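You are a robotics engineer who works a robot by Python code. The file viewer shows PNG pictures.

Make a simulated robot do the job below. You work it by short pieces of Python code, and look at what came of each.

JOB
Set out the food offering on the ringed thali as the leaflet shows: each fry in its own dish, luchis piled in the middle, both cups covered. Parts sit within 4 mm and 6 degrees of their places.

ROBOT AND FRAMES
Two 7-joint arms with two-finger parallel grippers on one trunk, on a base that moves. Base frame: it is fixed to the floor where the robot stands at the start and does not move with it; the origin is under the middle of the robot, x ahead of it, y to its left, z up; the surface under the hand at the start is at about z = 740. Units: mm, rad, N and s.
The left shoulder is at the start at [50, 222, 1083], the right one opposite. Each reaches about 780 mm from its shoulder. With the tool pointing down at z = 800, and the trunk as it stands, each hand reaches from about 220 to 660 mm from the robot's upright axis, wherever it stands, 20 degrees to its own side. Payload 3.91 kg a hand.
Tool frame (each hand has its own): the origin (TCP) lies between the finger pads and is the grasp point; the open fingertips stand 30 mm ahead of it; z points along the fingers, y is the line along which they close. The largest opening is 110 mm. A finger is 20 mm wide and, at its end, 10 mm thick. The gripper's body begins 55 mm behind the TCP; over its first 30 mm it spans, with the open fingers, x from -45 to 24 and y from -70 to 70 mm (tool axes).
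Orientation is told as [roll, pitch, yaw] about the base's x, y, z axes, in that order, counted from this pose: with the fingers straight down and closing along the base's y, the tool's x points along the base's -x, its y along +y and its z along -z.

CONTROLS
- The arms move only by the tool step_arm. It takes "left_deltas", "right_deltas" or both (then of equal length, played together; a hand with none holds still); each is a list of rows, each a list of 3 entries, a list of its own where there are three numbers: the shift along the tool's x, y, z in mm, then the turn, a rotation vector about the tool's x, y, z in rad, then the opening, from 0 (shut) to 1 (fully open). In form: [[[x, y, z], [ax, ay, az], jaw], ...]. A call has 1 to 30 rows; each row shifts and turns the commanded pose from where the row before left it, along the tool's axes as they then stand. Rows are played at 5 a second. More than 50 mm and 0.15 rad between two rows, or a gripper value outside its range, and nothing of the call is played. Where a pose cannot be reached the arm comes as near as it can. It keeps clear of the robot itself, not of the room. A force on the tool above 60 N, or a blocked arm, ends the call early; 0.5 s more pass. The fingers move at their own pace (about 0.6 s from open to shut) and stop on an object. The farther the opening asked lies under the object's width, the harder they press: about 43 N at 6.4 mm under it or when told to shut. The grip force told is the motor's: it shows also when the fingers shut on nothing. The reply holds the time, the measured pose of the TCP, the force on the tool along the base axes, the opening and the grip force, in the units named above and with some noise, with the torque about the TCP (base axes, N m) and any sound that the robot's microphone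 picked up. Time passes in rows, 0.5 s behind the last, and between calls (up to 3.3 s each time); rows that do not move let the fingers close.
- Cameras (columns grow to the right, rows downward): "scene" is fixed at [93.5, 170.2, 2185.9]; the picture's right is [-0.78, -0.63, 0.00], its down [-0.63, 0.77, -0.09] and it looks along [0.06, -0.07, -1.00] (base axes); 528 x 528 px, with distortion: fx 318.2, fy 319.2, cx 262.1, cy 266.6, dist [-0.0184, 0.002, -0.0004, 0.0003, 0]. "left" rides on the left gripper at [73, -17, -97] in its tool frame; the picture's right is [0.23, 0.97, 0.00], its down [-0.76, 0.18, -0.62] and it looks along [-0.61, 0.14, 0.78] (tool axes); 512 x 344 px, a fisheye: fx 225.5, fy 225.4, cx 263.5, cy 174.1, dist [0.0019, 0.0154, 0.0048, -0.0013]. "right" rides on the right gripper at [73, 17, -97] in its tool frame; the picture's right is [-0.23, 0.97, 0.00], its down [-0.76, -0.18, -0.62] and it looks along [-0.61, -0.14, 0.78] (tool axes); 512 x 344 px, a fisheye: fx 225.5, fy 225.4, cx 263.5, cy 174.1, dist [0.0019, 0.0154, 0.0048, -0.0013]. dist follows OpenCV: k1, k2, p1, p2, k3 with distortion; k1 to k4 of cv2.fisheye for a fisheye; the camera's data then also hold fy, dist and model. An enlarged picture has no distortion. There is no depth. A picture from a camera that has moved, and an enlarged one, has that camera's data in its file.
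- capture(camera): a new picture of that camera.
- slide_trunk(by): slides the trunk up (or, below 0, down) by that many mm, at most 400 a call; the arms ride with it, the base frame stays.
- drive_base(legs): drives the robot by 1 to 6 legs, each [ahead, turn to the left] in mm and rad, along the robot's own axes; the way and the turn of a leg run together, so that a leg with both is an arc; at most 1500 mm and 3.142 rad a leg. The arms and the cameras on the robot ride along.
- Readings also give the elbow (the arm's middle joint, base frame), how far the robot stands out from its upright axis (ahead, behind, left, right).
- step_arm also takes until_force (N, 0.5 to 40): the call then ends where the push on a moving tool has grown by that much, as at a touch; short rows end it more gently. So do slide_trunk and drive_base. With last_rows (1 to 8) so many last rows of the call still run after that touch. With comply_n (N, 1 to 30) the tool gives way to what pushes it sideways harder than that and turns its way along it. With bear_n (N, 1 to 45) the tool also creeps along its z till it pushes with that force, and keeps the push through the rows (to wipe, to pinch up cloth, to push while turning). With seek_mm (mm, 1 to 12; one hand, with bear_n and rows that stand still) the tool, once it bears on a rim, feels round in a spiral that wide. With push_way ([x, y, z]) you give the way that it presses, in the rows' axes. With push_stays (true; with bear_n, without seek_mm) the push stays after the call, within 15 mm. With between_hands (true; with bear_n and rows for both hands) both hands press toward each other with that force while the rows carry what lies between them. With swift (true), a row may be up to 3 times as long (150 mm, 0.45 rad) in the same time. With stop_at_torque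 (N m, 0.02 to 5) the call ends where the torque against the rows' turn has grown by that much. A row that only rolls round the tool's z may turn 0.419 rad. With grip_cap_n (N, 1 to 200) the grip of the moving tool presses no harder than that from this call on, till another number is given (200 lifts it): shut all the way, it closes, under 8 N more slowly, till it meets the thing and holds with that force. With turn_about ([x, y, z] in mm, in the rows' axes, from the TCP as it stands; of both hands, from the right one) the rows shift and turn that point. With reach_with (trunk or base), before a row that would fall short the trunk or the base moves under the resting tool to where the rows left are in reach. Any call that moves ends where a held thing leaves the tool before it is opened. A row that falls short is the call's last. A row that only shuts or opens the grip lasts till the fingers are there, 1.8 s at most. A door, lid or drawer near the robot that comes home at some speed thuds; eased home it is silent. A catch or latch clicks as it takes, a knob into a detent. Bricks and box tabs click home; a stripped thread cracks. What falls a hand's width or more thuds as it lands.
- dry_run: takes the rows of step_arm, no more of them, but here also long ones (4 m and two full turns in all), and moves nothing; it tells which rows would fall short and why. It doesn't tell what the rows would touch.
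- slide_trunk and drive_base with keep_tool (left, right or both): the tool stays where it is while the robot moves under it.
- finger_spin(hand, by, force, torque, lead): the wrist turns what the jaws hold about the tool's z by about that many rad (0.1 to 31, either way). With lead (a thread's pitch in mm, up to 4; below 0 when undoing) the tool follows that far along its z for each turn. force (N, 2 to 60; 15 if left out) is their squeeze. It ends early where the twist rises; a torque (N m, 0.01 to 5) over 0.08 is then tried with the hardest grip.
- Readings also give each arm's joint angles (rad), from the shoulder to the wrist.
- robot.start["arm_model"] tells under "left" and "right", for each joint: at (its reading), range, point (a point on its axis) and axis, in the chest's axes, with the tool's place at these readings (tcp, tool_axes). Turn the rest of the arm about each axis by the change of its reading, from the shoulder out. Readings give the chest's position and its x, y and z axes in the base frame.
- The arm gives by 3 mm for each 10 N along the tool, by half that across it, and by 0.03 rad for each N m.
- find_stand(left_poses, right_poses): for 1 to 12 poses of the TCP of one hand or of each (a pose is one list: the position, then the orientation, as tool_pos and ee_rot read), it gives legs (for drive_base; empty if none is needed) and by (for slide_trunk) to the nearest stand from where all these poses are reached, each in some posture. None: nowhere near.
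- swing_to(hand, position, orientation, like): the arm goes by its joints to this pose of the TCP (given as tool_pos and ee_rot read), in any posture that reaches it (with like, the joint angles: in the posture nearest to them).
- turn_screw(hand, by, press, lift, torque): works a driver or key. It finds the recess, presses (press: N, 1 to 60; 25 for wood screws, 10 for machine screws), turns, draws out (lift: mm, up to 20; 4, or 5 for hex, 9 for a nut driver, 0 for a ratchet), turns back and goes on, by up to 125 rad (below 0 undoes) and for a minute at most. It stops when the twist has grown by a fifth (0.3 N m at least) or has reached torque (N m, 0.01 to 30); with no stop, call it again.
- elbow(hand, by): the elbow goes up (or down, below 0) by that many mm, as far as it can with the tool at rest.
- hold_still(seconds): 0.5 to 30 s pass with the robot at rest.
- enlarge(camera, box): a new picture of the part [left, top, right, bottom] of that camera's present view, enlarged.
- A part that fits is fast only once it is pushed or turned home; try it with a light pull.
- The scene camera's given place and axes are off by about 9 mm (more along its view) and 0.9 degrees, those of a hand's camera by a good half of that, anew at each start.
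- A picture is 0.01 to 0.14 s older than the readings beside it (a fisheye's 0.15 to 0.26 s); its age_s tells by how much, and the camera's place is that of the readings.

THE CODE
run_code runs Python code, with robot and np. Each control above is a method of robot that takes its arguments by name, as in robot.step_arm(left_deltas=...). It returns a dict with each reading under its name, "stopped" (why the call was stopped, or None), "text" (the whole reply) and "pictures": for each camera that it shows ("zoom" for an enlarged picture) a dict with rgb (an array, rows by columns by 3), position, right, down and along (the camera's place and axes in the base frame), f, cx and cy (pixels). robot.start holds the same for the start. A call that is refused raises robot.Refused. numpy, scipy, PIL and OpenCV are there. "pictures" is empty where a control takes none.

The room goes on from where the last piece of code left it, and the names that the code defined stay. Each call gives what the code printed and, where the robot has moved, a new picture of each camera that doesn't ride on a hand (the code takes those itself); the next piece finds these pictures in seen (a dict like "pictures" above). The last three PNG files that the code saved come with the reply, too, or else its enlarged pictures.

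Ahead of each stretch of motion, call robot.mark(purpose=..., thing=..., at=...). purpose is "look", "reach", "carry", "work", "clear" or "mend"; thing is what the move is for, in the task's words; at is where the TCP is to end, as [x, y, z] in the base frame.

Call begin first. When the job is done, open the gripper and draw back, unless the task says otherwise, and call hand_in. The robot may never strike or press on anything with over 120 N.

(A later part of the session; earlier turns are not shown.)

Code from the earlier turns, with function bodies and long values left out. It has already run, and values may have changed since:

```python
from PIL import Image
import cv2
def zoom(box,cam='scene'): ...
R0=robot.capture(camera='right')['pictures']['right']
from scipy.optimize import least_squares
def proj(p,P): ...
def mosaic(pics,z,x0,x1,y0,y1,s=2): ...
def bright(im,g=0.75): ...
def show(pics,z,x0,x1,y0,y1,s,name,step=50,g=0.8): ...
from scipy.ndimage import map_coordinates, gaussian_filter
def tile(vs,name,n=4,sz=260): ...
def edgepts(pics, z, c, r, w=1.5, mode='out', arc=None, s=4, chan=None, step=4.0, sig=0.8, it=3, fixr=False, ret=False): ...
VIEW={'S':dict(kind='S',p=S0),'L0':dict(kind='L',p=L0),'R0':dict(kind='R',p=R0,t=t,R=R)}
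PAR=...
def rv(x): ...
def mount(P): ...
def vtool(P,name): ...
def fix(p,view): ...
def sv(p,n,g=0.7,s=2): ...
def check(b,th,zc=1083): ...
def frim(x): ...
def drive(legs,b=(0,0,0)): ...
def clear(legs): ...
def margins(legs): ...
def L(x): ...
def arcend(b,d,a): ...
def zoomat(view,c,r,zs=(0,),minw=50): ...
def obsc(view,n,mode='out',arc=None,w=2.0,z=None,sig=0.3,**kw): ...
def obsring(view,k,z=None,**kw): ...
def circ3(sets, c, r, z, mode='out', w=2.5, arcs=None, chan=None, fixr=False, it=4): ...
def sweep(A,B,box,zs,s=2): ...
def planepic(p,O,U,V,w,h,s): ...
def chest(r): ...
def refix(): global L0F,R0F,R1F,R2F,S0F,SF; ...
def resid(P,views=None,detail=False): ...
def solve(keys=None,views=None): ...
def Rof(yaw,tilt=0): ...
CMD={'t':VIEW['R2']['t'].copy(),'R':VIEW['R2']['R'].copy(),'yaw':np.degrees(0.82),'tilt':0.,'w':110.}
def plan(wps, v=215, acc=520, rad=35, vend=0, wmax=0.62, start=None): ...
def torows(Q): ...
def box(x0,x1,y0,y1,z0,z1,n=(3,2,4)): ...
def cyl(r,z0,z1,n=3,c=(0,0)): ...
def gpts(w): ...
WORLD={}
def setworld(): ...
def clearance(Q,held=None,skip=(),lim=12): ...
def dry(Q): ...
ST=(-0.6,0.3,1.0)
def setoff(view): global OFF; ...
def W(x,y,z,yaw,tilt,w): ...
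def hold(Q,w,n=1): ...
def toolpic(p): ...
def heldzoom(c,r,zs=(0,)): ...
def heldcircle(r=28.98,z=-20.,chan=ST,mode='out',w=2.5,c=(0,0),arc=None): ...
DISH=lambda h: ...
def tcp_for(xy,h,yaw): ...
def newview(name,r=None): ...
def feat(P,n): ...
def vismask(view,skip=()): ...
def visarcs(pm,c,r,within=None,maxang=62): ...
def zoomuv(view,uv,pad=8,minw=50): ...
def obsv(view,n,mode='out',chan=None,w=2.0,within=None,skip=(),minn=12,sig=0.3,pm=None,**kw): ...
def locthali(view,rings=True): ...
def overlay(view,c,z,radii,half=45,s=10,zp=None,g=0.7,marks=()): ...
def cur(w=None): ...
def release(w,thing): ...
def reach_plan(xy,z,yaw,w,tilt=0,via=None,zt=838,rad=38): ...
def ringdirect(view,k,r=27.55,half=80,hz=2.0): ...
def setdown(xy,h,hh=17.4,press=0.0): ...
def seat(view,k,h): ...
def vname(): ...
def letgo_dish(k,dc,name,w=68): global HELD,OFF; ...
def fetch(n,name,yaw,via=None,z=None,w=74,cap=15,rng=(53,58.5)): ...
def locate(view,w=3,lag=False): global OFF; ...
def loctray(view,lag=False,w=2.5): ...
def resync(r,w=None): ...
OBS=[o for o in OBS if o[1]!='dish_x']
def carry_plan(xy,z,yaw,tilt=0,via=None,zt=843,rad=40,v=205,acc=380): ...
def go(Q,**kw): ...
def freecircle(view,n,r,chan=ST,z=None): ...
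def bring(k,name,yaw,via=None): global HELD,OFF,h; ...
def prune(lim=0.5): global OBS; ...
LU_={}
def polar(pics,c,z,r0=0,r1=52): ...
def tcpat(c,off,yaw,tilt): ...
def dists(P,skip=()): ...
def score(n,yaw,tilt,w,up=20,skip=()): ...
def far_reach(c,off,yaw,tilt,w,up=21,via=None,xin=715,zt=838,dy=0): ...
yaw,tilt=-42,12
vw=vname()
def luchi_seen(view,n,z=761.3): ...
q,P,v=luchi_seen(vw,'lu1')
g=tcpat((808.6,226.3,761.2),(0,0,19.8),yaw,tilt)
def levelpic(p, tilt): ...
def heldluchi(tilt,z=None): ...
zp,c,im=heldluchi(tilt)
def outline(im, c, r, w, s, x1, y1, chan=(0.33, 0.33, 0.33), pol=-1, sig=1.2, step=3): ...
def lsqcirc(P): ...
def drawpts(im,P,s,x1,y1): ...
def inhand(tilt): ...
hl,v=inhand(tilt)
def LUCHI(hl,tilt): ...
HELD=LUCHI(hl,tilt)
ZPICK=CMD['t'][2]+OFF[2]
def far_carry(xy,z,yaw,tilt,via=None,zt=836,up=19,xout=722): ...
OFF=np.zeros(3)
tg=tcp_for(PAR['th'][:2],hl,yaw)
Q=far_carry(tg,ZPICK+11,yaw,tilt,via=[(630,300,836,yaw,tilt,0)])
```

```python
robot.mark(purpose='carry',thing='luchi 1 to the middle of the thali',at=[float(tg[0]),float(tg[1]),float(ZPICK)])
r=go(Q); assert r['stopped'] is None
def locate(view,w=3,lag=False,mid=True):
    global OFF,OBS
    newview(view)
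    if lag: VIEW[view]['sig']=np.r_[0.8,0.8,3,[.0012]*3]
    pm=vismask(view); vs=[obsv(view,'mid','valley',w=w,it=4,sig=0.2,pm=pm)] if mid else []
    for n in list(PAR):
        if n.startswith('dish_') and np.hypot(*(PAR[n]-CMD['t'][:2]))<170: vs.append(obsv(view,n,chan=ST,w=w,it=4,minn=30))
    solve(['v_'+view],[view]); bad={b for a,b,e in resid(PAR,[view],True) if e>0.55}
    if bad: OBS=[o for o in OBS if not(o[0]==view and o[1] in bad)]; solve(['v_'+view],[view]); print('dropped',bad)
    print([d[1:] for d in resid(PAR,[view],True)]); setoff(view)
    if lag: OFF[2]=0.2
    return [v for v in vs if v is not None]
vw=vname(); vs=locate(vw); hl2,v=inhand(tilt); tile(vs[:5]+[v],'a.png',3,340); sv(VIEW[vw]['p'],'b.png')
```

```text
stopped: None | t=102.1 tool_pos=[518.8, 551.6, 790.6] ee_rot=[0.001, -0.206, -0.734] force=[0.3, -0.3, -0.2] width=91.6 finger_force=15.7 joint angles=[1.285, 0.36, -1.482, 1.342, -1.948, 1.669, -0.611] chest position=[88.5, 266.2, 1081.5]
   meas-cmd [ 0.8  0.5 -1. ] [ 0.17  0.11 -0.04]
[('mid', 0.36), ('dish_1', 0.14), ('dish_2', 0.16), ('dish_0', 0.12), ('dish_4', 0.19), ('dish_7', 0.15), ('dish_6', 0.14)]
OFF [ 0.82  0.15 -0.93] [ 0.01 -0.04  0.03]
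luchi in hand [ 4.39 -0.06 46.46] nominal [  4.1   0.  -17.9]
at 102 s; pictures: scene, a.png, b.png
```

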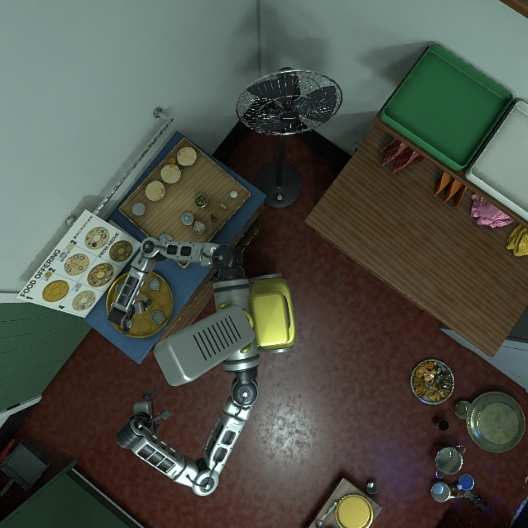

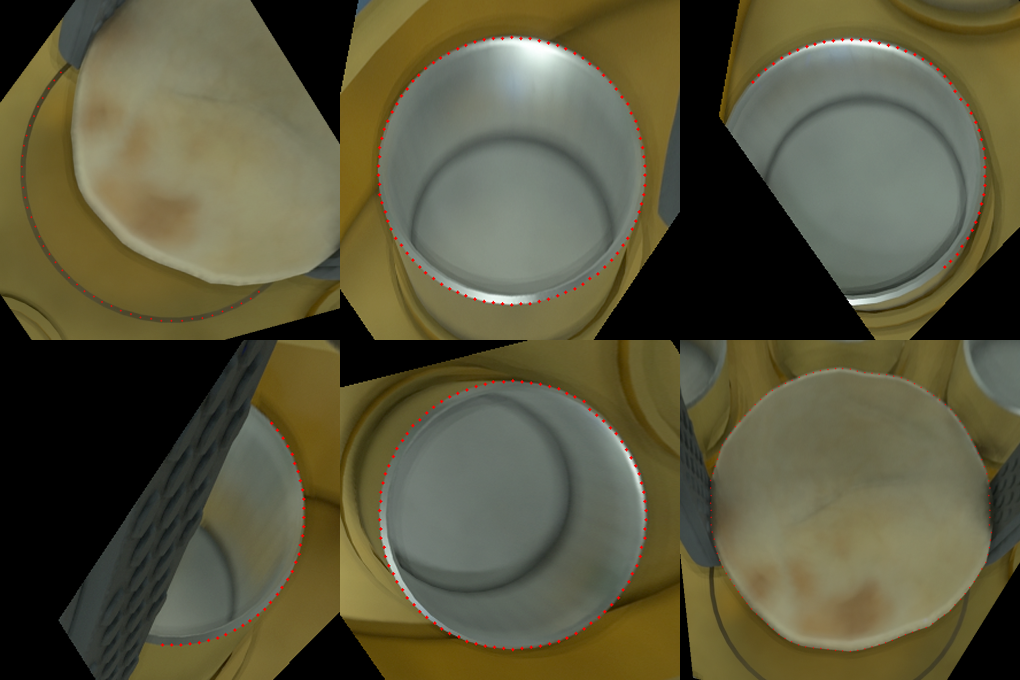

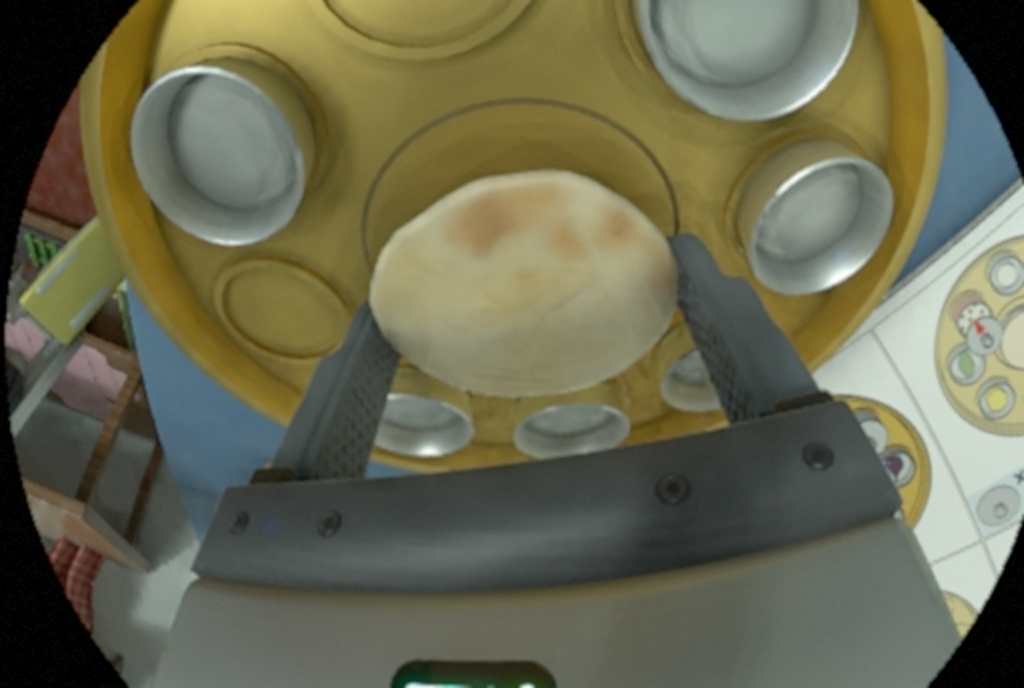

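```python
zs8=zoom([113,184,163,234]); f=fix(zs8,'S'); show([f],752,750,870,165,295,8,'a.png',10)
Lc=robot.capture(camera='left')['pictures']['left']
zl_=zoom([45,70,125,150],'left'); sv(zl_,'b.png',0.7)
sv(zoom([170,70,350,205],'right'),'c.png')
```

```text
at 102 s; pictures: a.png, b.png, c.png
```

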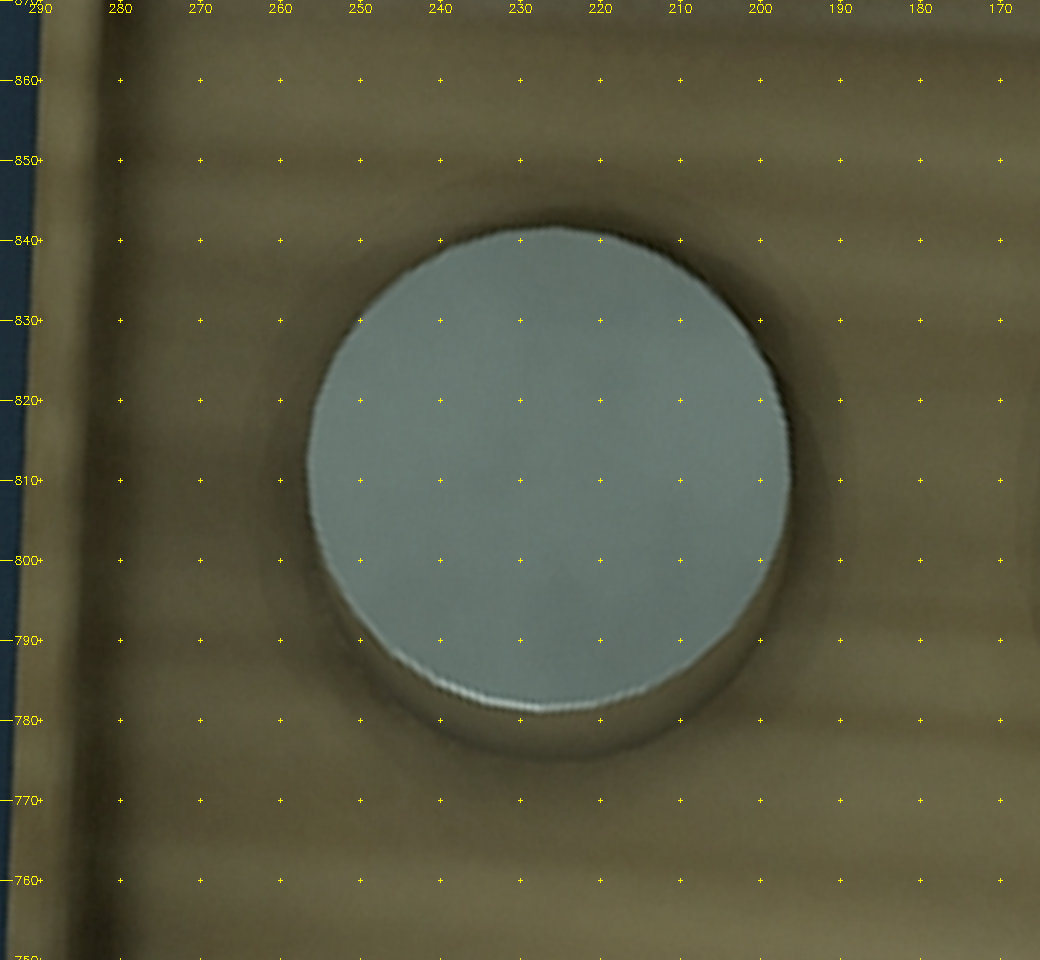

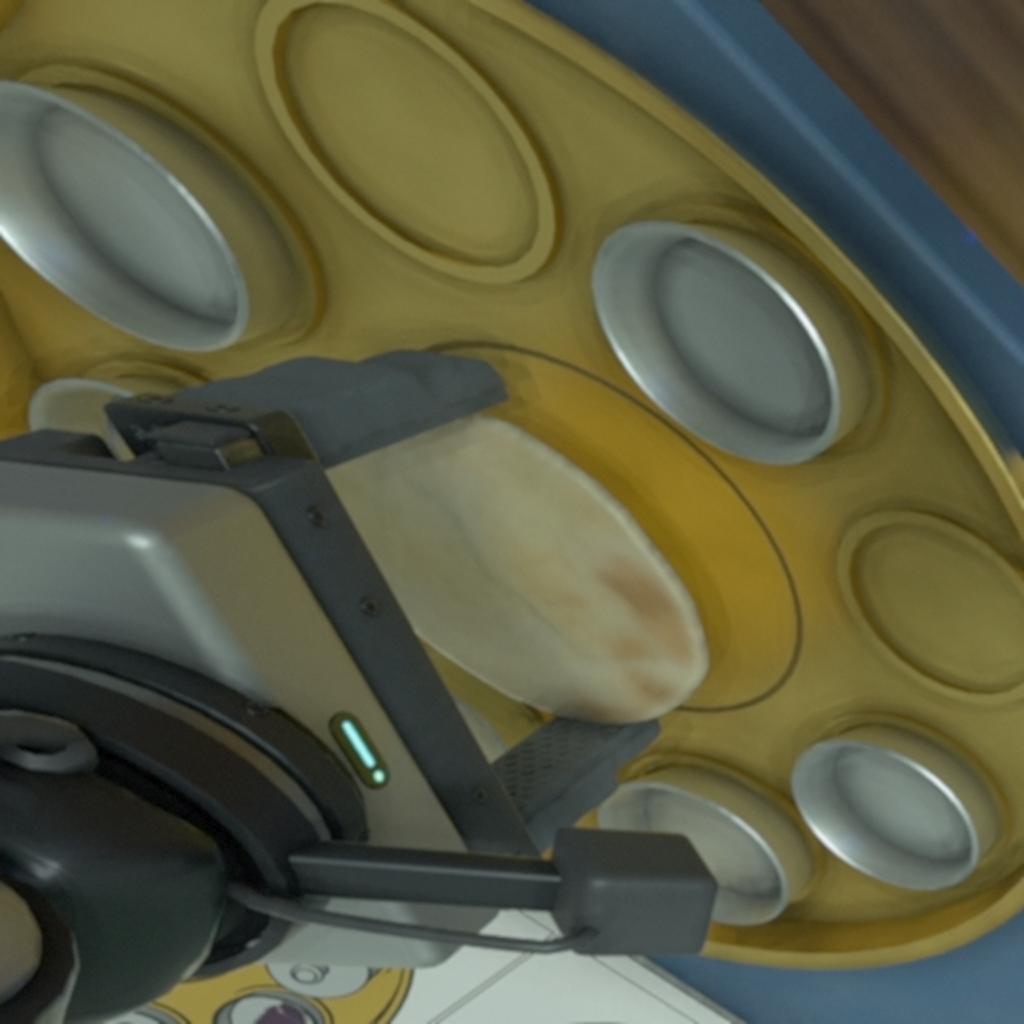

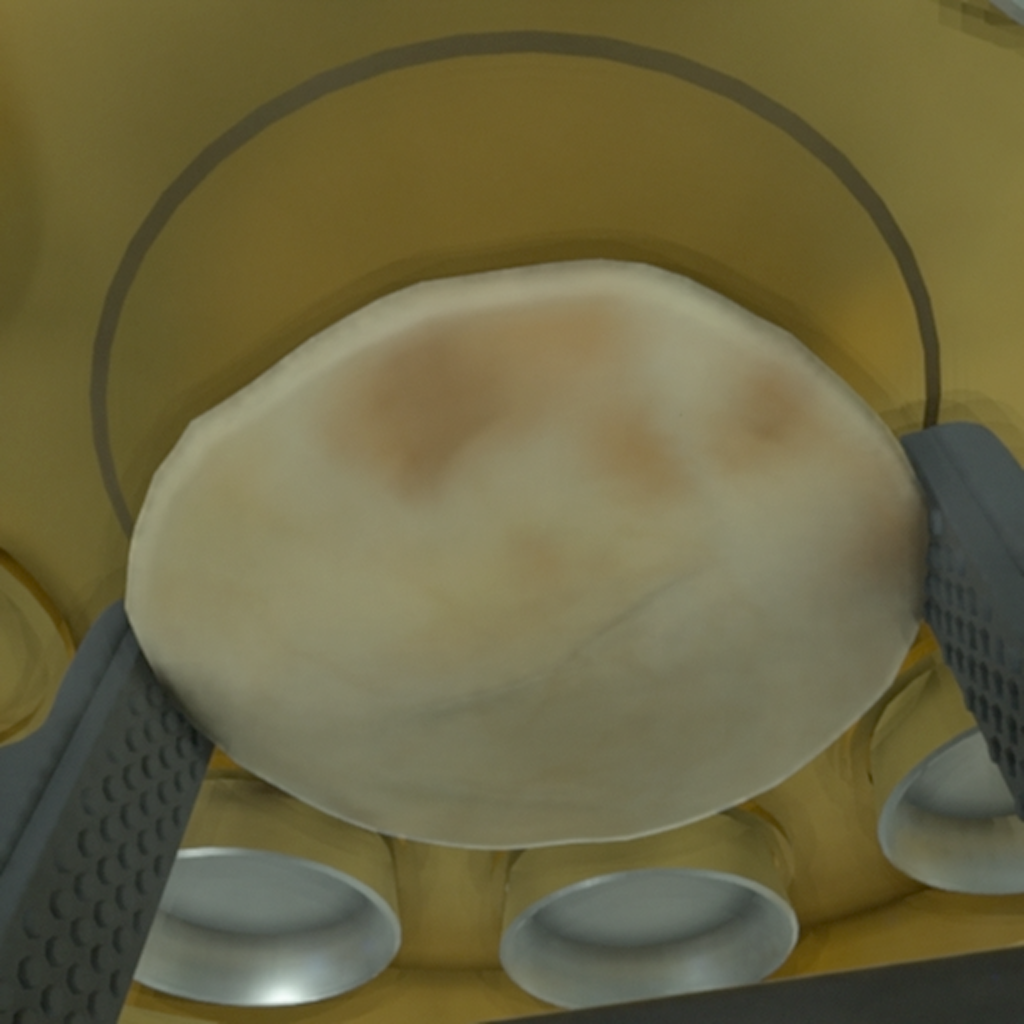

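```python
WORLD['st1']=(808.5,226.3,30,757.5)
tg=tcp_for(PAR['th'][:2],hl2,yaw); w_=W(*tg,776.3,yaw,tilt,0); print('move',np.array(w_[:3])-CMD['t'])
Q=hold(plan([(w_[0],w_[1],w_[2]+7,yaw,tilt,0),w_],v=35,acc=160,rad=3),0,4); r=go(Q); print(r.get('right_mean force'),r['right_moment'])
vw=vname(); vs=locate(vw); hl3,v=inhand(tilt); a,b=vtool(PAR,vw); lc=a[:2]+rv([0,0,np.radians(yaw)])[:2,:2]@hl3[:2]; print('luchi - middle',lc-PAR['th'][:2],'tcp z',a[2])
```

```text
move [ -0.83  -0.3  -14.34]
stopped: None | t=103.6 tool_pos=[517.9, 550.6, 777.1] ee_rot=[-0.002, -0.208, -0.731] force=[0.0, -0.1, 0.1] width=91.6 finger_force=15.1 joint angles=[1.264, 0.351, -1.492, 1.325, -1.963, 1.644, -0.613] chest position=[88.5, 266.2, 1081.5]
   meas-cmd [ 0.8 -0.2 -0.1] [-0.03  0.14  0.09]
[0.11, -0.05, -0.3] [-0.01, 0.01, -0.01]
[('mid', 0.34), ('dish_1', 0.1), ('dish_2', 0.16), ('dish_4', 0.29)]
OFF [ 0.04  0.71 -0.18] [0.04 0.   0.02]
luchi in hand [ 4.41 -0.08 46.44] nominal [  4.1   0.  -17.9]
luchi - middle [-0.78  0.54] tcp z 777.0486894208532
at 104 s; pictures: scene, 374_zoom.png, 375_zoom.png, 376_zoom.png
```

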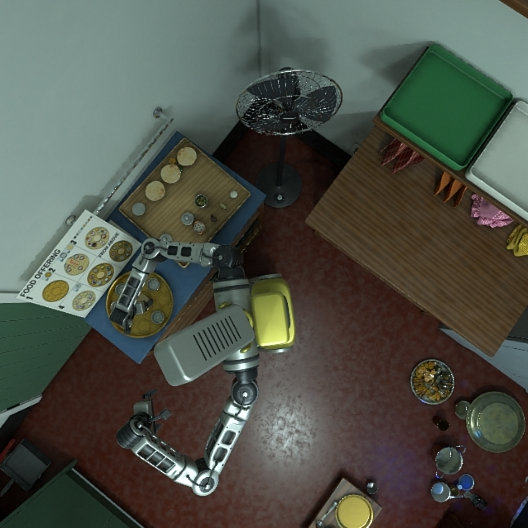

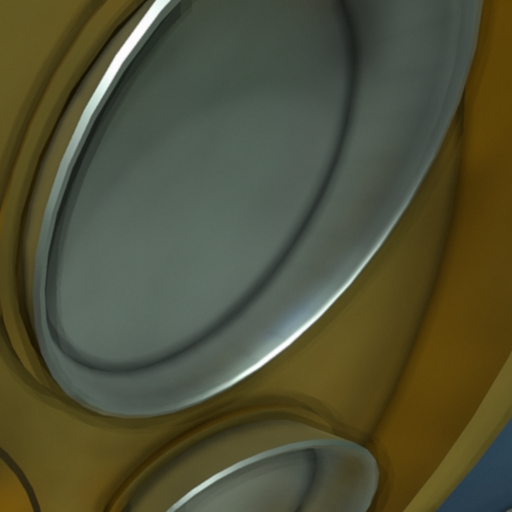

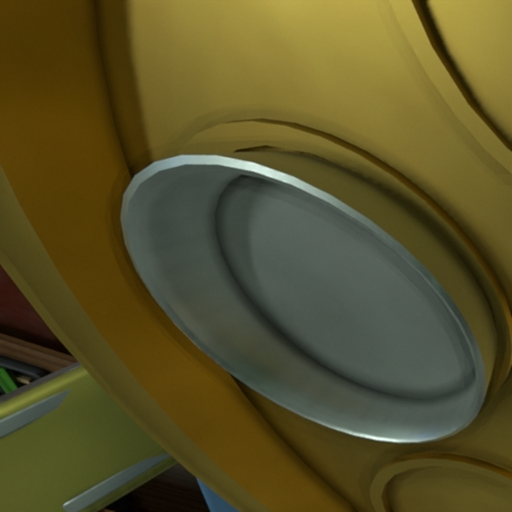

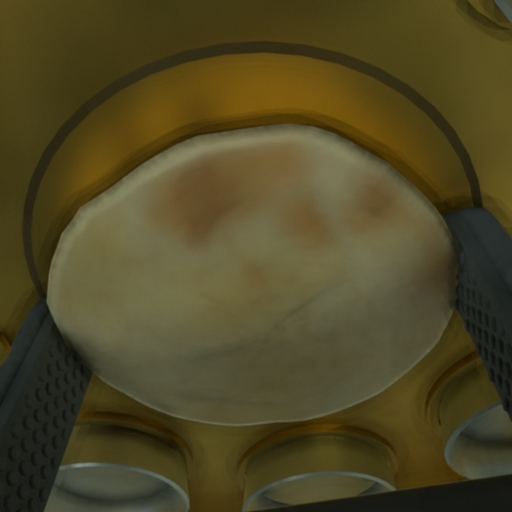

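```python
def release(w,thing,still=0):
    robot.mark(purpose='clear',thing=thing,at=[float(v) for v in CMD['t']])
    return go(np.array([cur(w)]*(1+still)))
r=release(100,'luchi 1',3); HELD=None
def pile_seen(view,z):
    c=np.r_[PAR['th'][:2],z]; f=fix(zoomat(view,c,56),view); im=mosaic([f],z,c[0]-56,c[0]+56,c[1]-56,c[1]+56,6)
    P=outline(im,c[:2],46.2,5.5,6,c[0]+56,c[1]+56,chan=(0.1,0.3,0.6)); q=lsqcirc(P); o=f['position']
    k=46.45/q[2]; cc=o+(np.r_[q[:2],z]-o)*k; print('seen',q.round(2),'-> centre - middle',(cc[:2]-c[:2]).round(2),'z',cc[2].round(2)); return cc,drawpts(im,P,6,c[0]+56,c[1]+56)
vw=vname(); vs=locate(vw); cc,v=pile_seen(vw,750); Image.fromarray(v).save('a.png')
```

```text
stopped: None | t=104.8 tool_pos=[517.9, 550.5, 777.1] ee_rot=[-0.002, -0.208, -0.731] force=[0.2, -0.3, -0.5] width=100.4 finger_force=0.0 joint angles=[1.264, 0.351, -1.492, 1.325, -1.963, 1.644, -0.613] chest position=[88.5, 266.2, 1081.5]
   meas-cmd [ 0.8 -0.3 -0.1] [-0.03  0.14  0.09]
[('mid', 0.32), ('dish_1', 0.13), ('dish_2', 0.14), ('dish_4', 0.15), ('dish_6', 0.19)]
OFF [ 0.38  0.74 -0.03] [-0.08 -0.    0.05]
seen [519.08 550.55  45.15] -> centre - middle [-0.45  0.45] z 746.99
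at 105 s; pictures: scene, a.png
```

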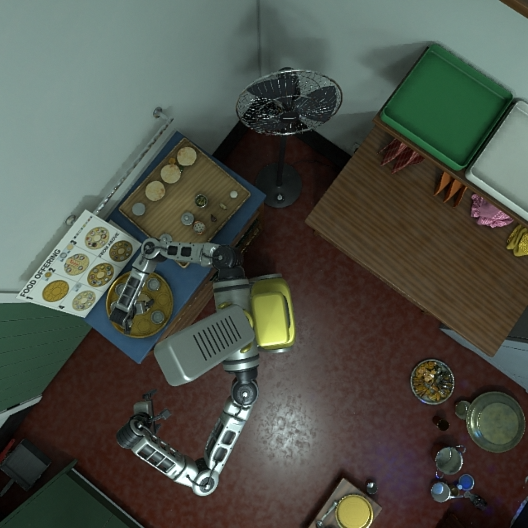

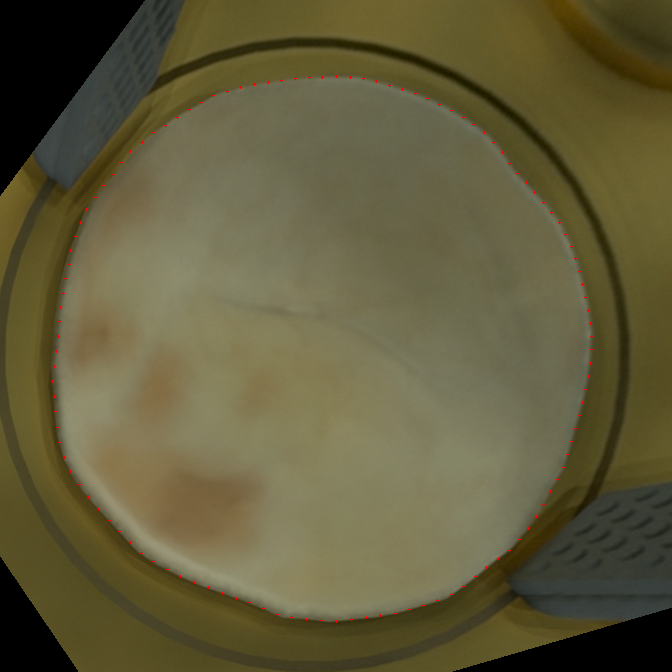

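```python
PILE=[cc]; WORLD['pile']=(*cc[:2],47.3,750)
def lu_seen(view,n,z=762.4):
    c=np.r_[LU_[n],z]; f=fix(zoomat(view,c,56),view); im=mosaic([f],z,c[0]-56,c[0]+56,c[1]-56,c[1]+56,6)
    P=outline(im,c[:2],46.3,5.5,6,c[0]+56,c[1]+56,chan=(0.3,0.4,0.3)); q=lsqcirc(P); o=f['position']
    k=46.45/q[2]; cc=o+(np.r_[q[:2],z]-o)*k; print(n,'seen',q.round(2),'-> centre',cc.round(2),'map',LU_[n].round(2)); return cc,drawpts(im,P,6,c[0]+56,c[1]+56)
OFF=np.zeros(3); yaw,tilt=-42,12; OZ=25.6
Q,g=far_reach(np.r_[LU_['lu2'],762.4],(0,0,OZ),yaw,tilt,104,via=[(610,300,828,yaw,tilt,104)],up=14.5,zt=826,xin=705)
cl=clearance(Q); print(len(Q),cl,dry(Q),g); assert all(v[0]>2 for k,v in cl.items() if k!='floor')
robot.mark(purpose='reach',thing='luchi 2',at=[float(v) for v in g])
r=go(Q); vw=vname(); vs=loctray(vw); cc,v=lu_seen(vw,'lu2'); Image.fromarray(v).save('a.png'); sv(VIEW[vw]['p'],'b.png')
```

```text
22 {'lu2': (6.8, 16), 'pile': (2.2, 0), 'rail': (18.6, 17), 'floor': (4.3, 0)} every row is in reach [798.36 117.1  787.44]
stopped: None | t=109.3 tool_pos=[797.1, 114.5, 801.5] ee_rot=[0.001, -0.209, -0.738] force=[0.0, -0.4, -0.2] width=103.2 finger_force=0.1 joint angles=[1.114, 1.454, -1.374, 1.297, -1.766, 1.276, -1.691] chest position=[88.5, 266.2, 1081.5]
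   meas-cmd [-1.3 -2.6 -0.4] [ 0.06 -0.02 -0.27]
[]
OFF [-0.74 -1.05 -0.04] [ 0.11 -0.07 -0.24]
lu2 seen [804.35 113.29  46.53] -> centre [804.25 113.42 762.59] map [802.32 113.54]
at 109 s; pictures: scene, a.png, b.png
```

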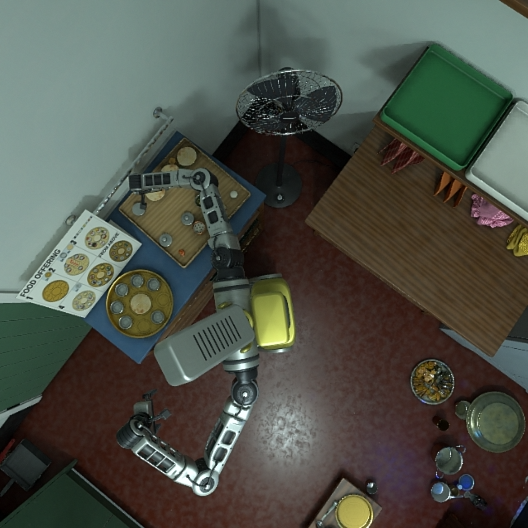

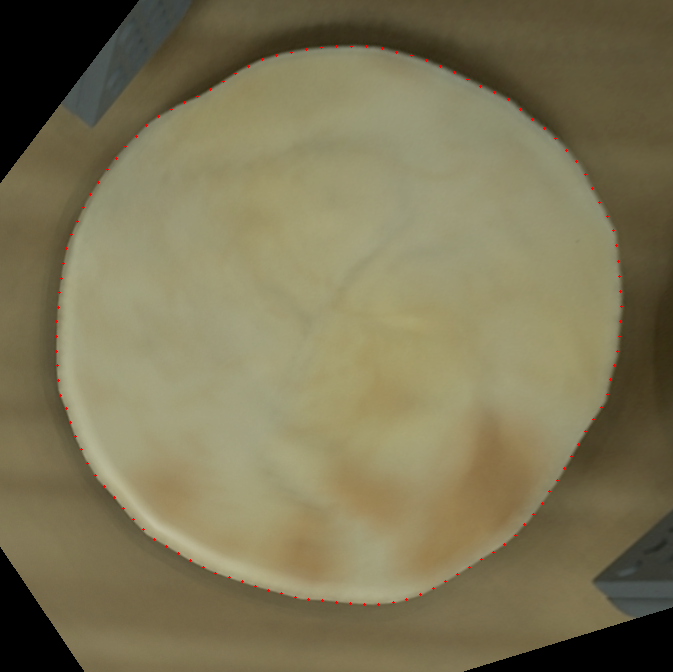

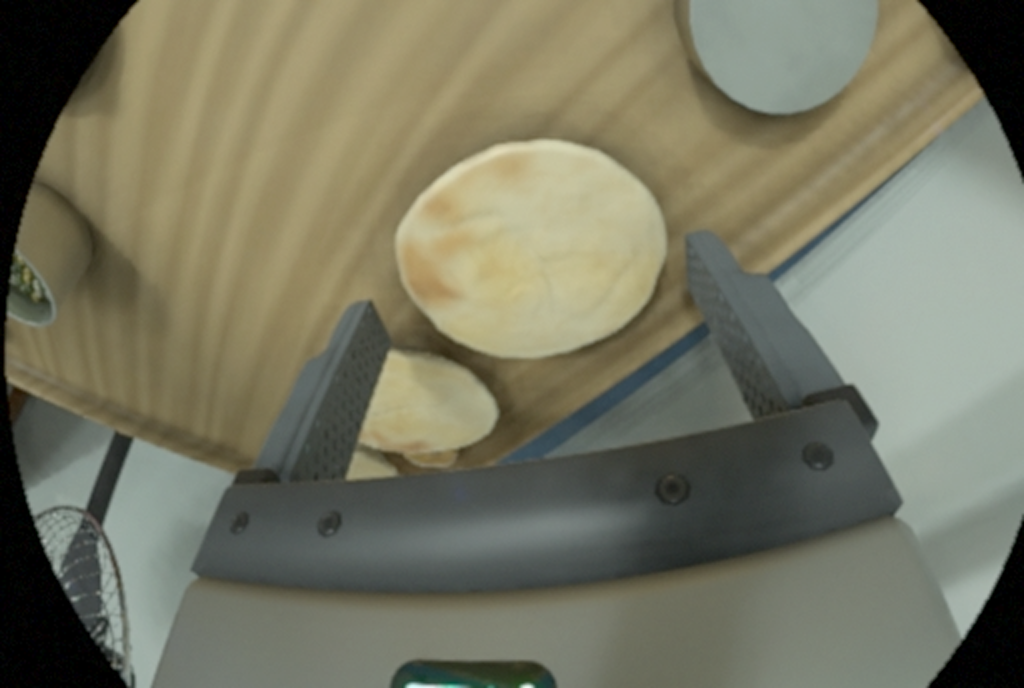

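```python
def heldluchi(tilt):
    c=Rof(0,tilt)@[0,0,OZ]
    a=np.arange(0,6.28,0.4); uv=proj(levelpic(R0,tilt),np.c_[c[0]+54*np.cos(a),c[1]+54*np.sin(a),np.full(len(a),c[2])])
    zp=zoom([int(b) for b in np.r_[uv.min(0),uv.max(0)+1]],'right'); f=levelpic(zp,tilt)
    im=mosaic([f],c[2],c[0]-56,c[0]+56,-56,56,6); return zp,c,im
def inhand(tilt):
    zp,c,im=heldluchi(tilt); P=outline(im,c[:2],46.3,4.5,6,c[0]+56,56,chan=(0.5,0.5,0)); q=lsqcirc(P); o=levelpic(zp,tilt)['position']
    cc=o+(np.r_[q[:2],c[2]]-o)*46.45/q[2]; print('luchi in hand',q.round(2),'->',cc.round(2),'nominal',c.round(1))
    return np.r_[q[:2],c[2]],drawpts(im,P,6,c[0]+56,56)
def LUCHI(hl,tilt): return cyl(47,hl[2]-3,hl[2]+3,2,hl[:2])@Rof(0,tilt)
def grip_luchi(n,cc):
    global HELD,OFF,hl
    g=tcpat(cc,(0,0,OZ),yaw,tilt); Q=plan([W(*g,yaw,tilt,CMD['w'])],v=50,acc=200); cl=clearance(Q); print(cl); assert all(v[0]>2 for v in cl.values())
    r=go(hold(hold(Q,CMD['w']),0),grip_cap_n=18); assert r['stopped'] is None and 87<r['right_width']<96
    WORLD['st'+n[2]]=(*WORLD.pop(n)[:2],30,759.5)
    hl,v=inhand(tilt); HELD=LUCHI(hl,tilt); OFF=np.zeros(3); return v
def carry_luchi(name,yaw2,top):
    tg=tcp_for(PAR['th'][:2],hl,yaw2); c=cur()
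    Q=far_carry(tg,top+31.4+8,yaw2,tilt,via=[(640,max(c[1]+90,200),826,(yaw+yaw2)/2,tilt,0)],zt=824,up=13); cl=clearance(Q,HELD); d=dry(Q); print(len(Q),cl,d)
    assert all(v[0]>2 for k,v in cl.items() if not k.startswith('st')) and d.startswith('every')
    robot.mark(purpose='carry',thing=name,at=[float(tg[0]),float(tg[1]),float(top+30.4)])
    r=go(Q); assert r['stopped'] is None
    vw=vname(); vs=locate(vw); h2,v=inhand(tilt); return h2,v
v1=grip_luchi('lu2',cc)
hl2,v2=carry_luchi('luchi 2 onto the pile',yaw,749.6); tile([v1,v2],'a.png',2,500)
```

```text
{'lu2': (2.3, 2), 'rail': (19.4, 0), 'floor': (11.5, 2)}
stopped: None | t=111.5 tool_pos=[798.6, 116.2, 786.2] ee_rot=[-0.001, -0.208, -0.738] force=[0.4, -0.4, 0.4] width=87.8 finger_force=16.4 joint angles=[1.089, 1.426, -1.384, 1.26, -1.763, 1.241, -1.695] chest position=[88.5, 266.2, 1081.5]
   meas-cmd [-2.4 -1.8 -1.5] [ 0.01  0.1  -0.3 ]
luchi in hand [ 6.03 -0.72 46.56] -> [  5.8   -0.67 -24.8 ] nominal [  5.3   0.  -25. ]
23 {'pile': (7.6, 22), 'st2': (-0.3, 0), 'rail': (21.1, 0)} every row is in reach
stopped: None | t=116.2 tool_pos=[517.1, 552.8, 791.3] ee_rot=[0.001, -0.206, -0.735] force=[1.4, -0.7, 0.1] width=87.7 finger_force=17.0 joint angles=[1.297, 0.354, -1.497, 1.337, -1.936, 1.662, -0.604] chest position=[88.0, 266.6, 1080.4]
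   meas-cmd [-0.1  0.3  2.3] [ 0.17  0.11 -0.1 ]
[('mid', 0.31), ('dish_1', 0.11), ('dish_2', 0.15), ('dish_0', 0.15), ('dish_4', 0.22), ('dish_7', 0.16), ('dish_6', 0.15)]
OFF [0.37 0.57 1.05] [ 0.05 -0.09 -0.15]
luchi in hand [ 5.71 -0.89 46.66] -> [  5.26  -0.81 -24.57] nominal [  5.3   0.  -25. ]
at 116 s; pictures: scene, a.png
```

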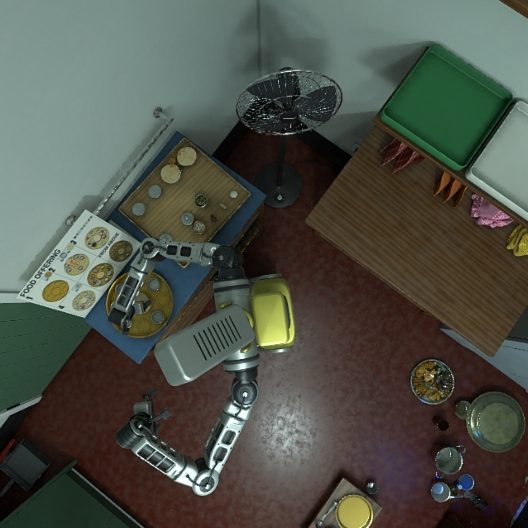

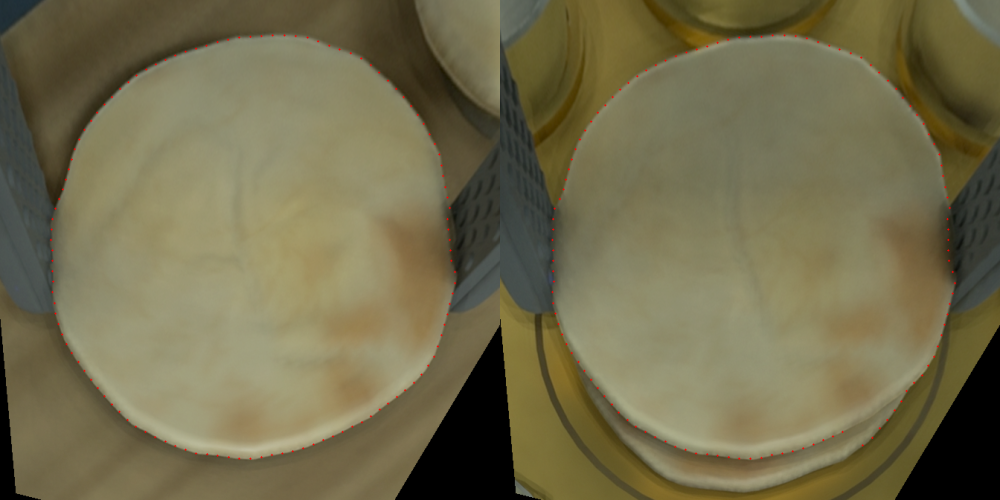

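```python
def lay_luchi(name,h2,top):
    global HELD
    yw_=CMD['yaw']; tg=tcp_for(PAR['th'][:2],h2,yw_); w_=W(*tg,top+31.4+0.2,yw_,tilt,0); print('move',np.array(w_[:3])-CMD['t'])
    Q=hold(plan([w_],v=30,acc=140),0,2); r=go(Q); print(r.get('right_mean force'),r['right_moment']); assert r['right_mean force'][2]<5
    r=release(100,name,3); HELD=None
    vw=vname(); vs=locate(vw); cc,v=pile_seen(vw,top+2.6); PILE.append(cc); WORLD['pile']=(*PAR['th'][:2],47.8,top+5.3)
    sv(VIEW[vw]['z'][-1],'b.png'); Image.fromarray(v).save('a.png')
lay_luchi('luchi 2',hl2,749.6)
```

```text
move [-0.   -0.66 -8.85]
stopped: None | t=117.3 tool_pos=[517.4, 552.1, 781.3] ee_rot=[0.001, -0.209, -0.736] force=[-0.6, 0.3, -0.2] width=87.7 finger_force=15.9 joint angles=[1.281, 0.351, -1.504, 1.328, -1.946, 1.644, -0.604] chest position=[88.0, 266.6, 1080.4]
   meas-cmd [0.2 0.3 1.2] [ 0.06 -0.02 -0.16]
[-0.09, 0.11, -0.33] [0.0, 0.02, 0.02]
stopped: None | t=118.5 tool_pos=[517.4, 552.1, 781.3] ee_rot=[0.0, -0.207, -0.734] force=[-0.2, 0.0, 0.2] width=100.1 finger_force=0.0 joint angles=[1.281, 0.351, -1.504, 1.328, -1.944, 1.644, -0.604] chest position=[88.0, 266.6, 1080.4]
   meas-cmd [0.2 0.3 1.2] [ 0.09  0.1  -0.06]
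[('mid', 0.35), ('dish_1', 0.16), ('dish_2', 0.13), ('dish_4', 0.17), ('dish_7', 0.22), ('dish_6', 0.17)]
OFF [-0.09  0.4   0.64] [-0.01 -0.08 -0.13]
seen [520.68 547.81  47.37] -> centre - middle [-1.67  1.43] z 754.26
at 119 s; pictures: scene, b.png, a.png
```

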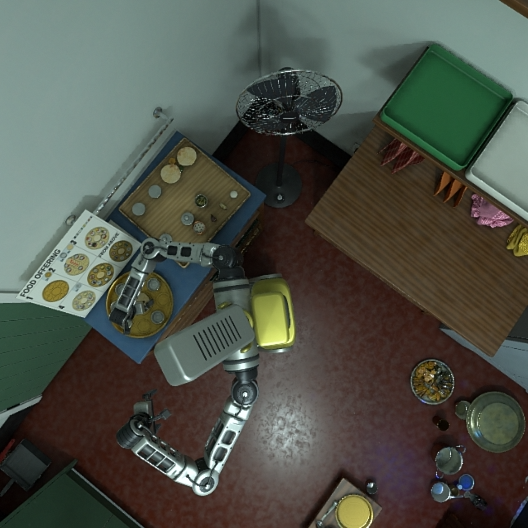

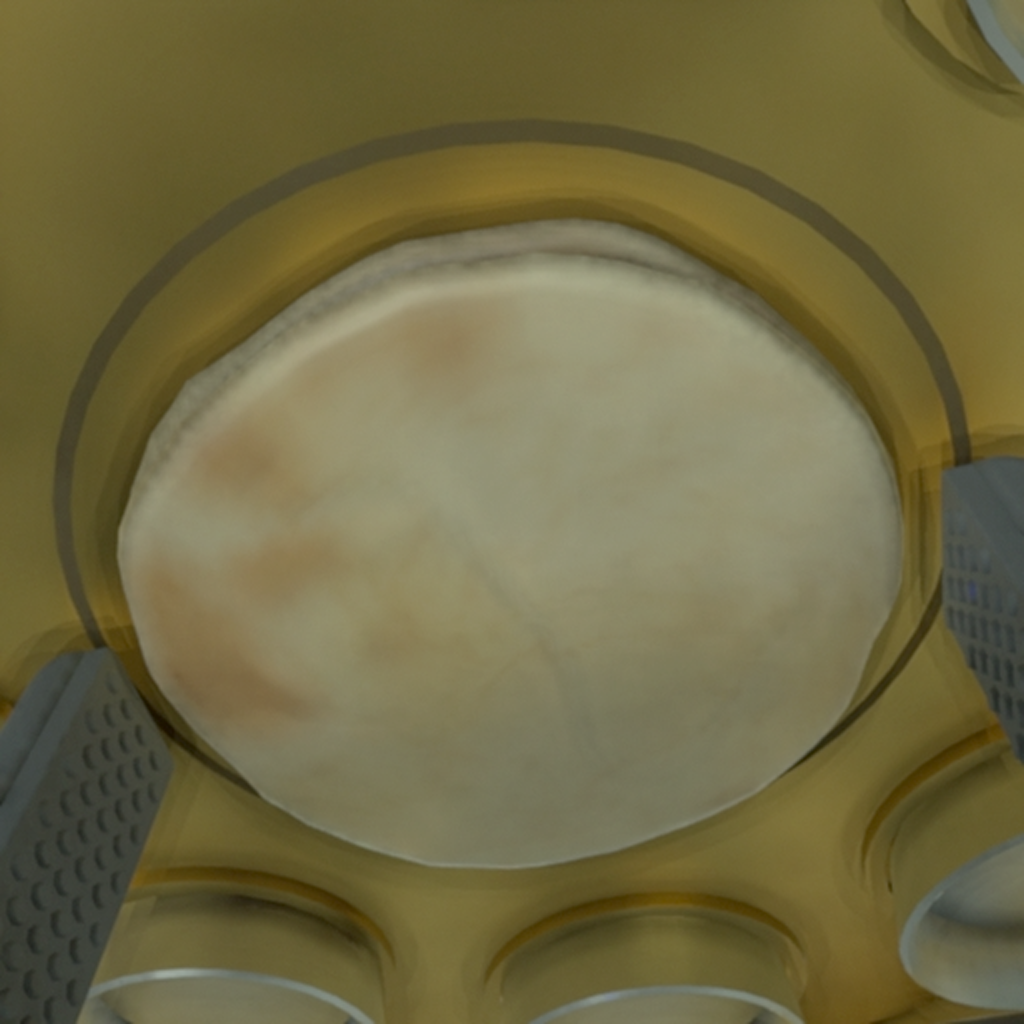

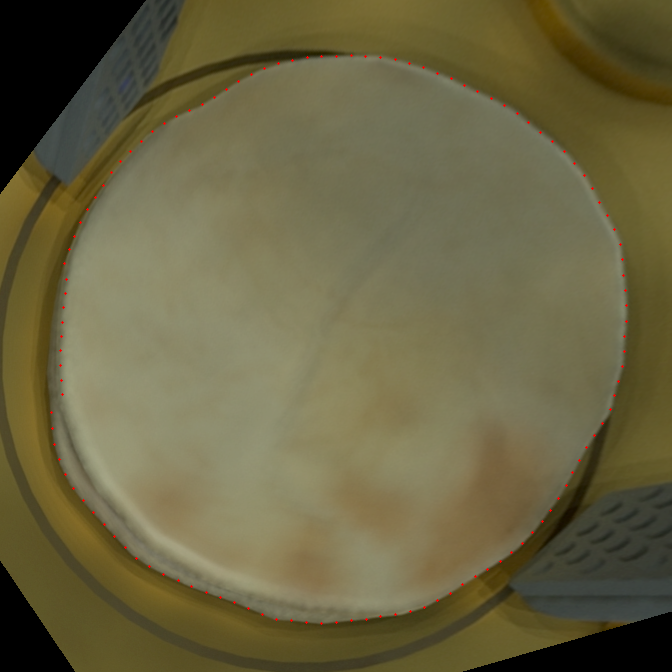

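```python
OFF=np.array([-1.5,-1.2,-0.6]); yaw,tilt=-66,14
c3=np.r_[LU_['lu3']-OFF[:2],762.4]
Q,g=far_reach(c3,(0,0,OZ),yaw,tilt,104,via=[(620,240,828,-54,tilt,104)],up=15,zt=826,xin=705,dy=10)
cl=clearance(Q); print(len(Q),cl,dry(Q),g); assert all(v[0]>1.5 for k,v in cl.items() if k!='floor')
robot.mark(purpose='reach',thing='luchi 3',at=[float(v) for v in g])
r=go(Q); vw=vname(); vs=loctray(vw); cc,v=lu_seen(vw,'lu3'); Image.fromarray(v).save('a.png'); sv(VIEW[vw]['p'],'b.png'); vL3=vw
```

```text
24 {'cupS': (8.4, 14), 'lu3': (7.0, 18), 'pile': (2.0, 0), 'rail': (14.8, 19), 'floor': (7.3, 0)} every row is in reach [797.97  12.83 787.24]
stopped: None | t=123.4 tool_pos=[796.4, 12.7, 799.8] ee_rot=[0.0, -0.239, -1.15] force=[0.1, 0.3, 0.1] width=104.7 finger_force=0.0 joint angles=[1.15, 1.559, -1.494, 1.164, -1.686, 1.26, -1.51] chest position=[88.0, 266.6, 1080.6]
   meas-cmd [-1.6 -0.1 -2.4] [0.28 0.12 0.11]
[]
OFF [-0.95  0.09 -0.87] [0.25 0.08 0.08]
lu3 seen [800.03   5.12  46.74] -> centre [799.88   5.74 763.1 ] map [798.99   5.97]
at 123 s; pictures: scene, a.png, b.png
```

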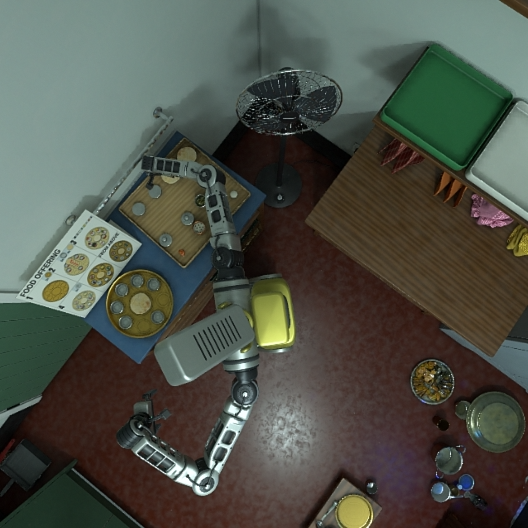

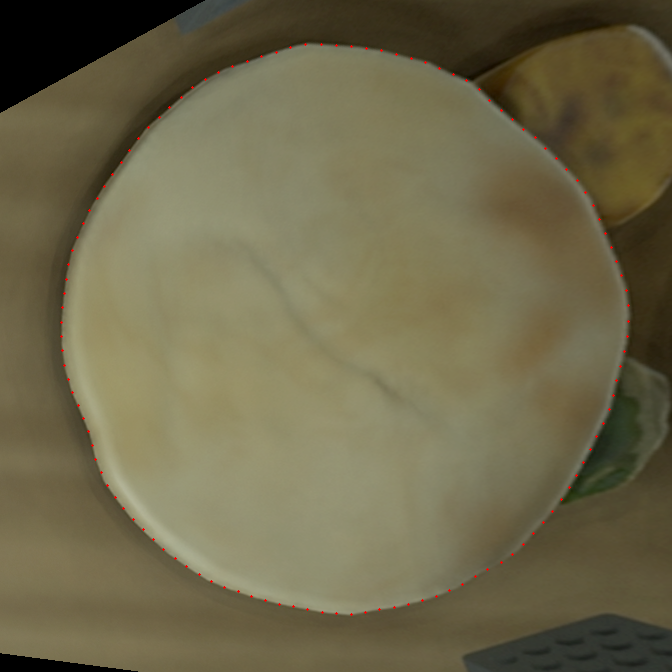

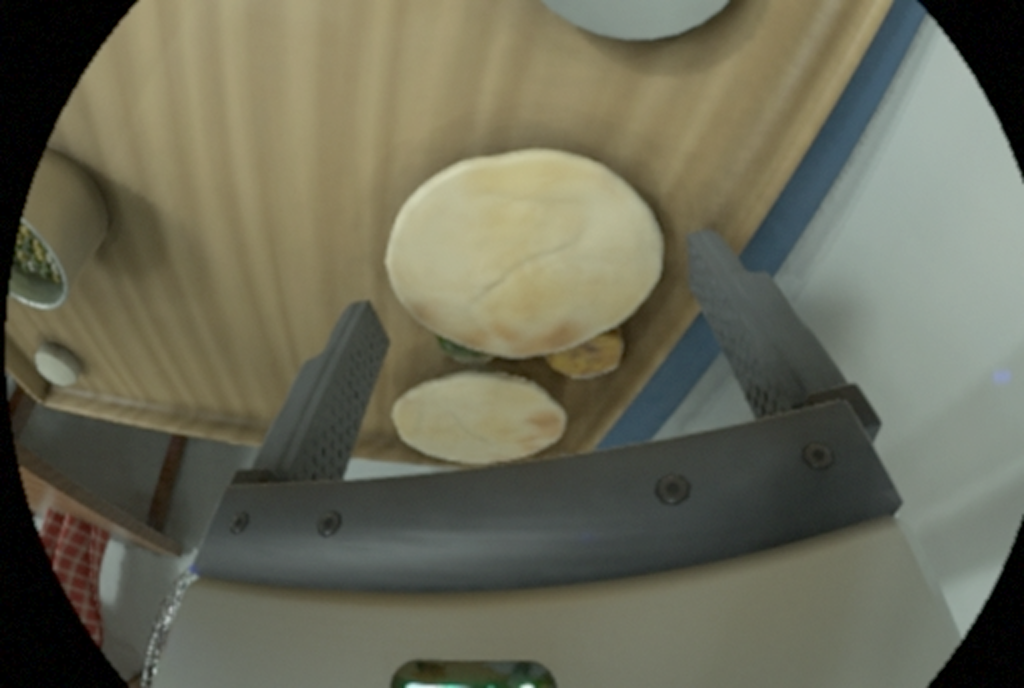

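```python
zy3=zoomat(vw,(833,-45,752),28); zl4b=zoomat(vw,(795,-104,762),56)
def carry_luchi(name,yaw2,top,via):
    tg=tcp_for(PAR['th'][:2],hl,yaw2); c=cur()
    Q=far_carry(tg,top+31.5+8,yaw2,tilt,via=via,zt=826,up=14,xout=735); cl=clearance(Q,HELD); d=dry(Q); print(len(Q),cl,d)
    assert all(v[0]>2 for k,v in cl.items() if not k.startswith('st')) and d.startswith('every')
    robot.mark(purpose='carry',thing=name,at=[float(tg[0]),float(tg[1]),float(top+31.6)])
    r=go(Q); assert r['stopped'] is None
    vw=vname(); vs=locate(vw); h2,v=inhand(tilt); return h2,v
cc[2]-=0.3
v1=grip_luchi('lu3',cc)
hl2,v2=carry_luchi('luchi 3 onto the pile',-60,754.8,[(668,130,832,-64,tilt,0)]); tile([v1,v2],'c.png',2,500)
print(hl,hl2); assert np.linalg.norm(hl-hl2)<1.5
lay_luchi('luchi 3',(hl+hl2)/2,754.9)
```

```text
{'lu3': (3.1, 1), 'green': (10.2, 2), 'trayrim': (7.1, 2), 'rail': (15.9, 0)}
stopped: None | t=125.2 tool_pos=[796.5, 10.5, 788.0] ee_rot=[0.0, -0.24, -1.157] force=[0.0, 0.9, 0.3] width=91.5 finger_force=11.6 joint angles=[1.124, 1.546, -1.51, 1.147, -1.67, 1.22, -1.504] chest position=[88.0, 266.6, 1080.6]
   meas-cmd [-1.8 -0.8 -0.5] [ 0.23  0.1  -0.29]
luchi in hand [ 4.95 -0.58 46.1 ] -> [  5.7   -0.72 -25.58] nominal [  6.2   0.  -24.8]
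25 {'yellow': (6.2, 0), 'green': (6.2, 0), 'pile': (7.9, 24), 'st3': (0.5, 0), 'rail': (18.7, 0)} every row is in reach
stopped: None | t=130.3 tool_pos=[519.3, 553.0, 793.2] ee_rot=[0.0, -0.242, -1.052] force=[0.8, -0.6, 0.1] width=91.1 finger_force=16.1 joint angles=[1.302, 0.314, -1.477, 1.251, -1.897, 1.73, -0.34] chest position=[88.3, 266.7, 1077.6]
   meas-cmd [ 0.1  0.5 -1.1] [ 0.12  0.07 -0.28]
[('mid', 0.36), ('dish_1', 0.1), ('dish_0', 0.1), ('dish_4', 0.23), ('dish_7', 0.16), ('dish_6', 0.15)]
OFF [-0.12  0.11  0.17] [ 0.02 -0.03 -0.2 ]
luchi in hand [ 5.01 -0.38 45.98] -> [  6.03  -0.57 -25.85] nominal [  6.2   0.  -24.8]
[  4.95  -0.58 -24.84] [  5.01  -0.38 -24.84]
move [ 0.02 -0.13 -7.97]
stopped: None | t=131.2 tool_pos=[518.4, 552.2, 786.6] ee_rot=[-0.002, -0.241, -1.049] force=[0.5, -0.1, -0.9] width=91.1 finger_force=16.1 joint angles=[1.292, 0.307, -1.484, 1.236, -1.906, 1.714, -0.347] chest position=[88.3, 266.7, 1077.6]
   meas-cmd [-0.8 -0.2  0.3] [ 0.11  0.19 -0.13]
[0.09, 0.16, 0.16] [0.0, 0.01, -0.01]
stopped: None | t=132.4 tool_pos=[518.5, 552.1, 786.5] ee_rot=[-0.002, -0.241, -1.049] force=[-0.6, -0.7, 0.1] width=100.1 finger_force=0.1 joint angles=[1.292, 0.307, -1.484, 1.237, -1.906, 1.714, -0.347] chest position=[88.3, 266.7, 1077.6]
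   meas-cmd [-0.7 -0.3  0.2] [ 0.11  0.19 -0.13]
[('mid', 0.39), ('dish_1', 0.13), ('dish_2', 0.18), ('dish_0', 0.12), ('dish_4', 0.19), ('dish_7', 0.19), ('dish_6', 0.15)]
OFF [0.26 0.87 0.11] [-0.01 -0.04 -0.17]
seen [522.25 546.19  47.55] -> centre - middle [0.27 0.53] z 759.89
at 132 s; pictures: scene, c.png, b.png, a.png
```

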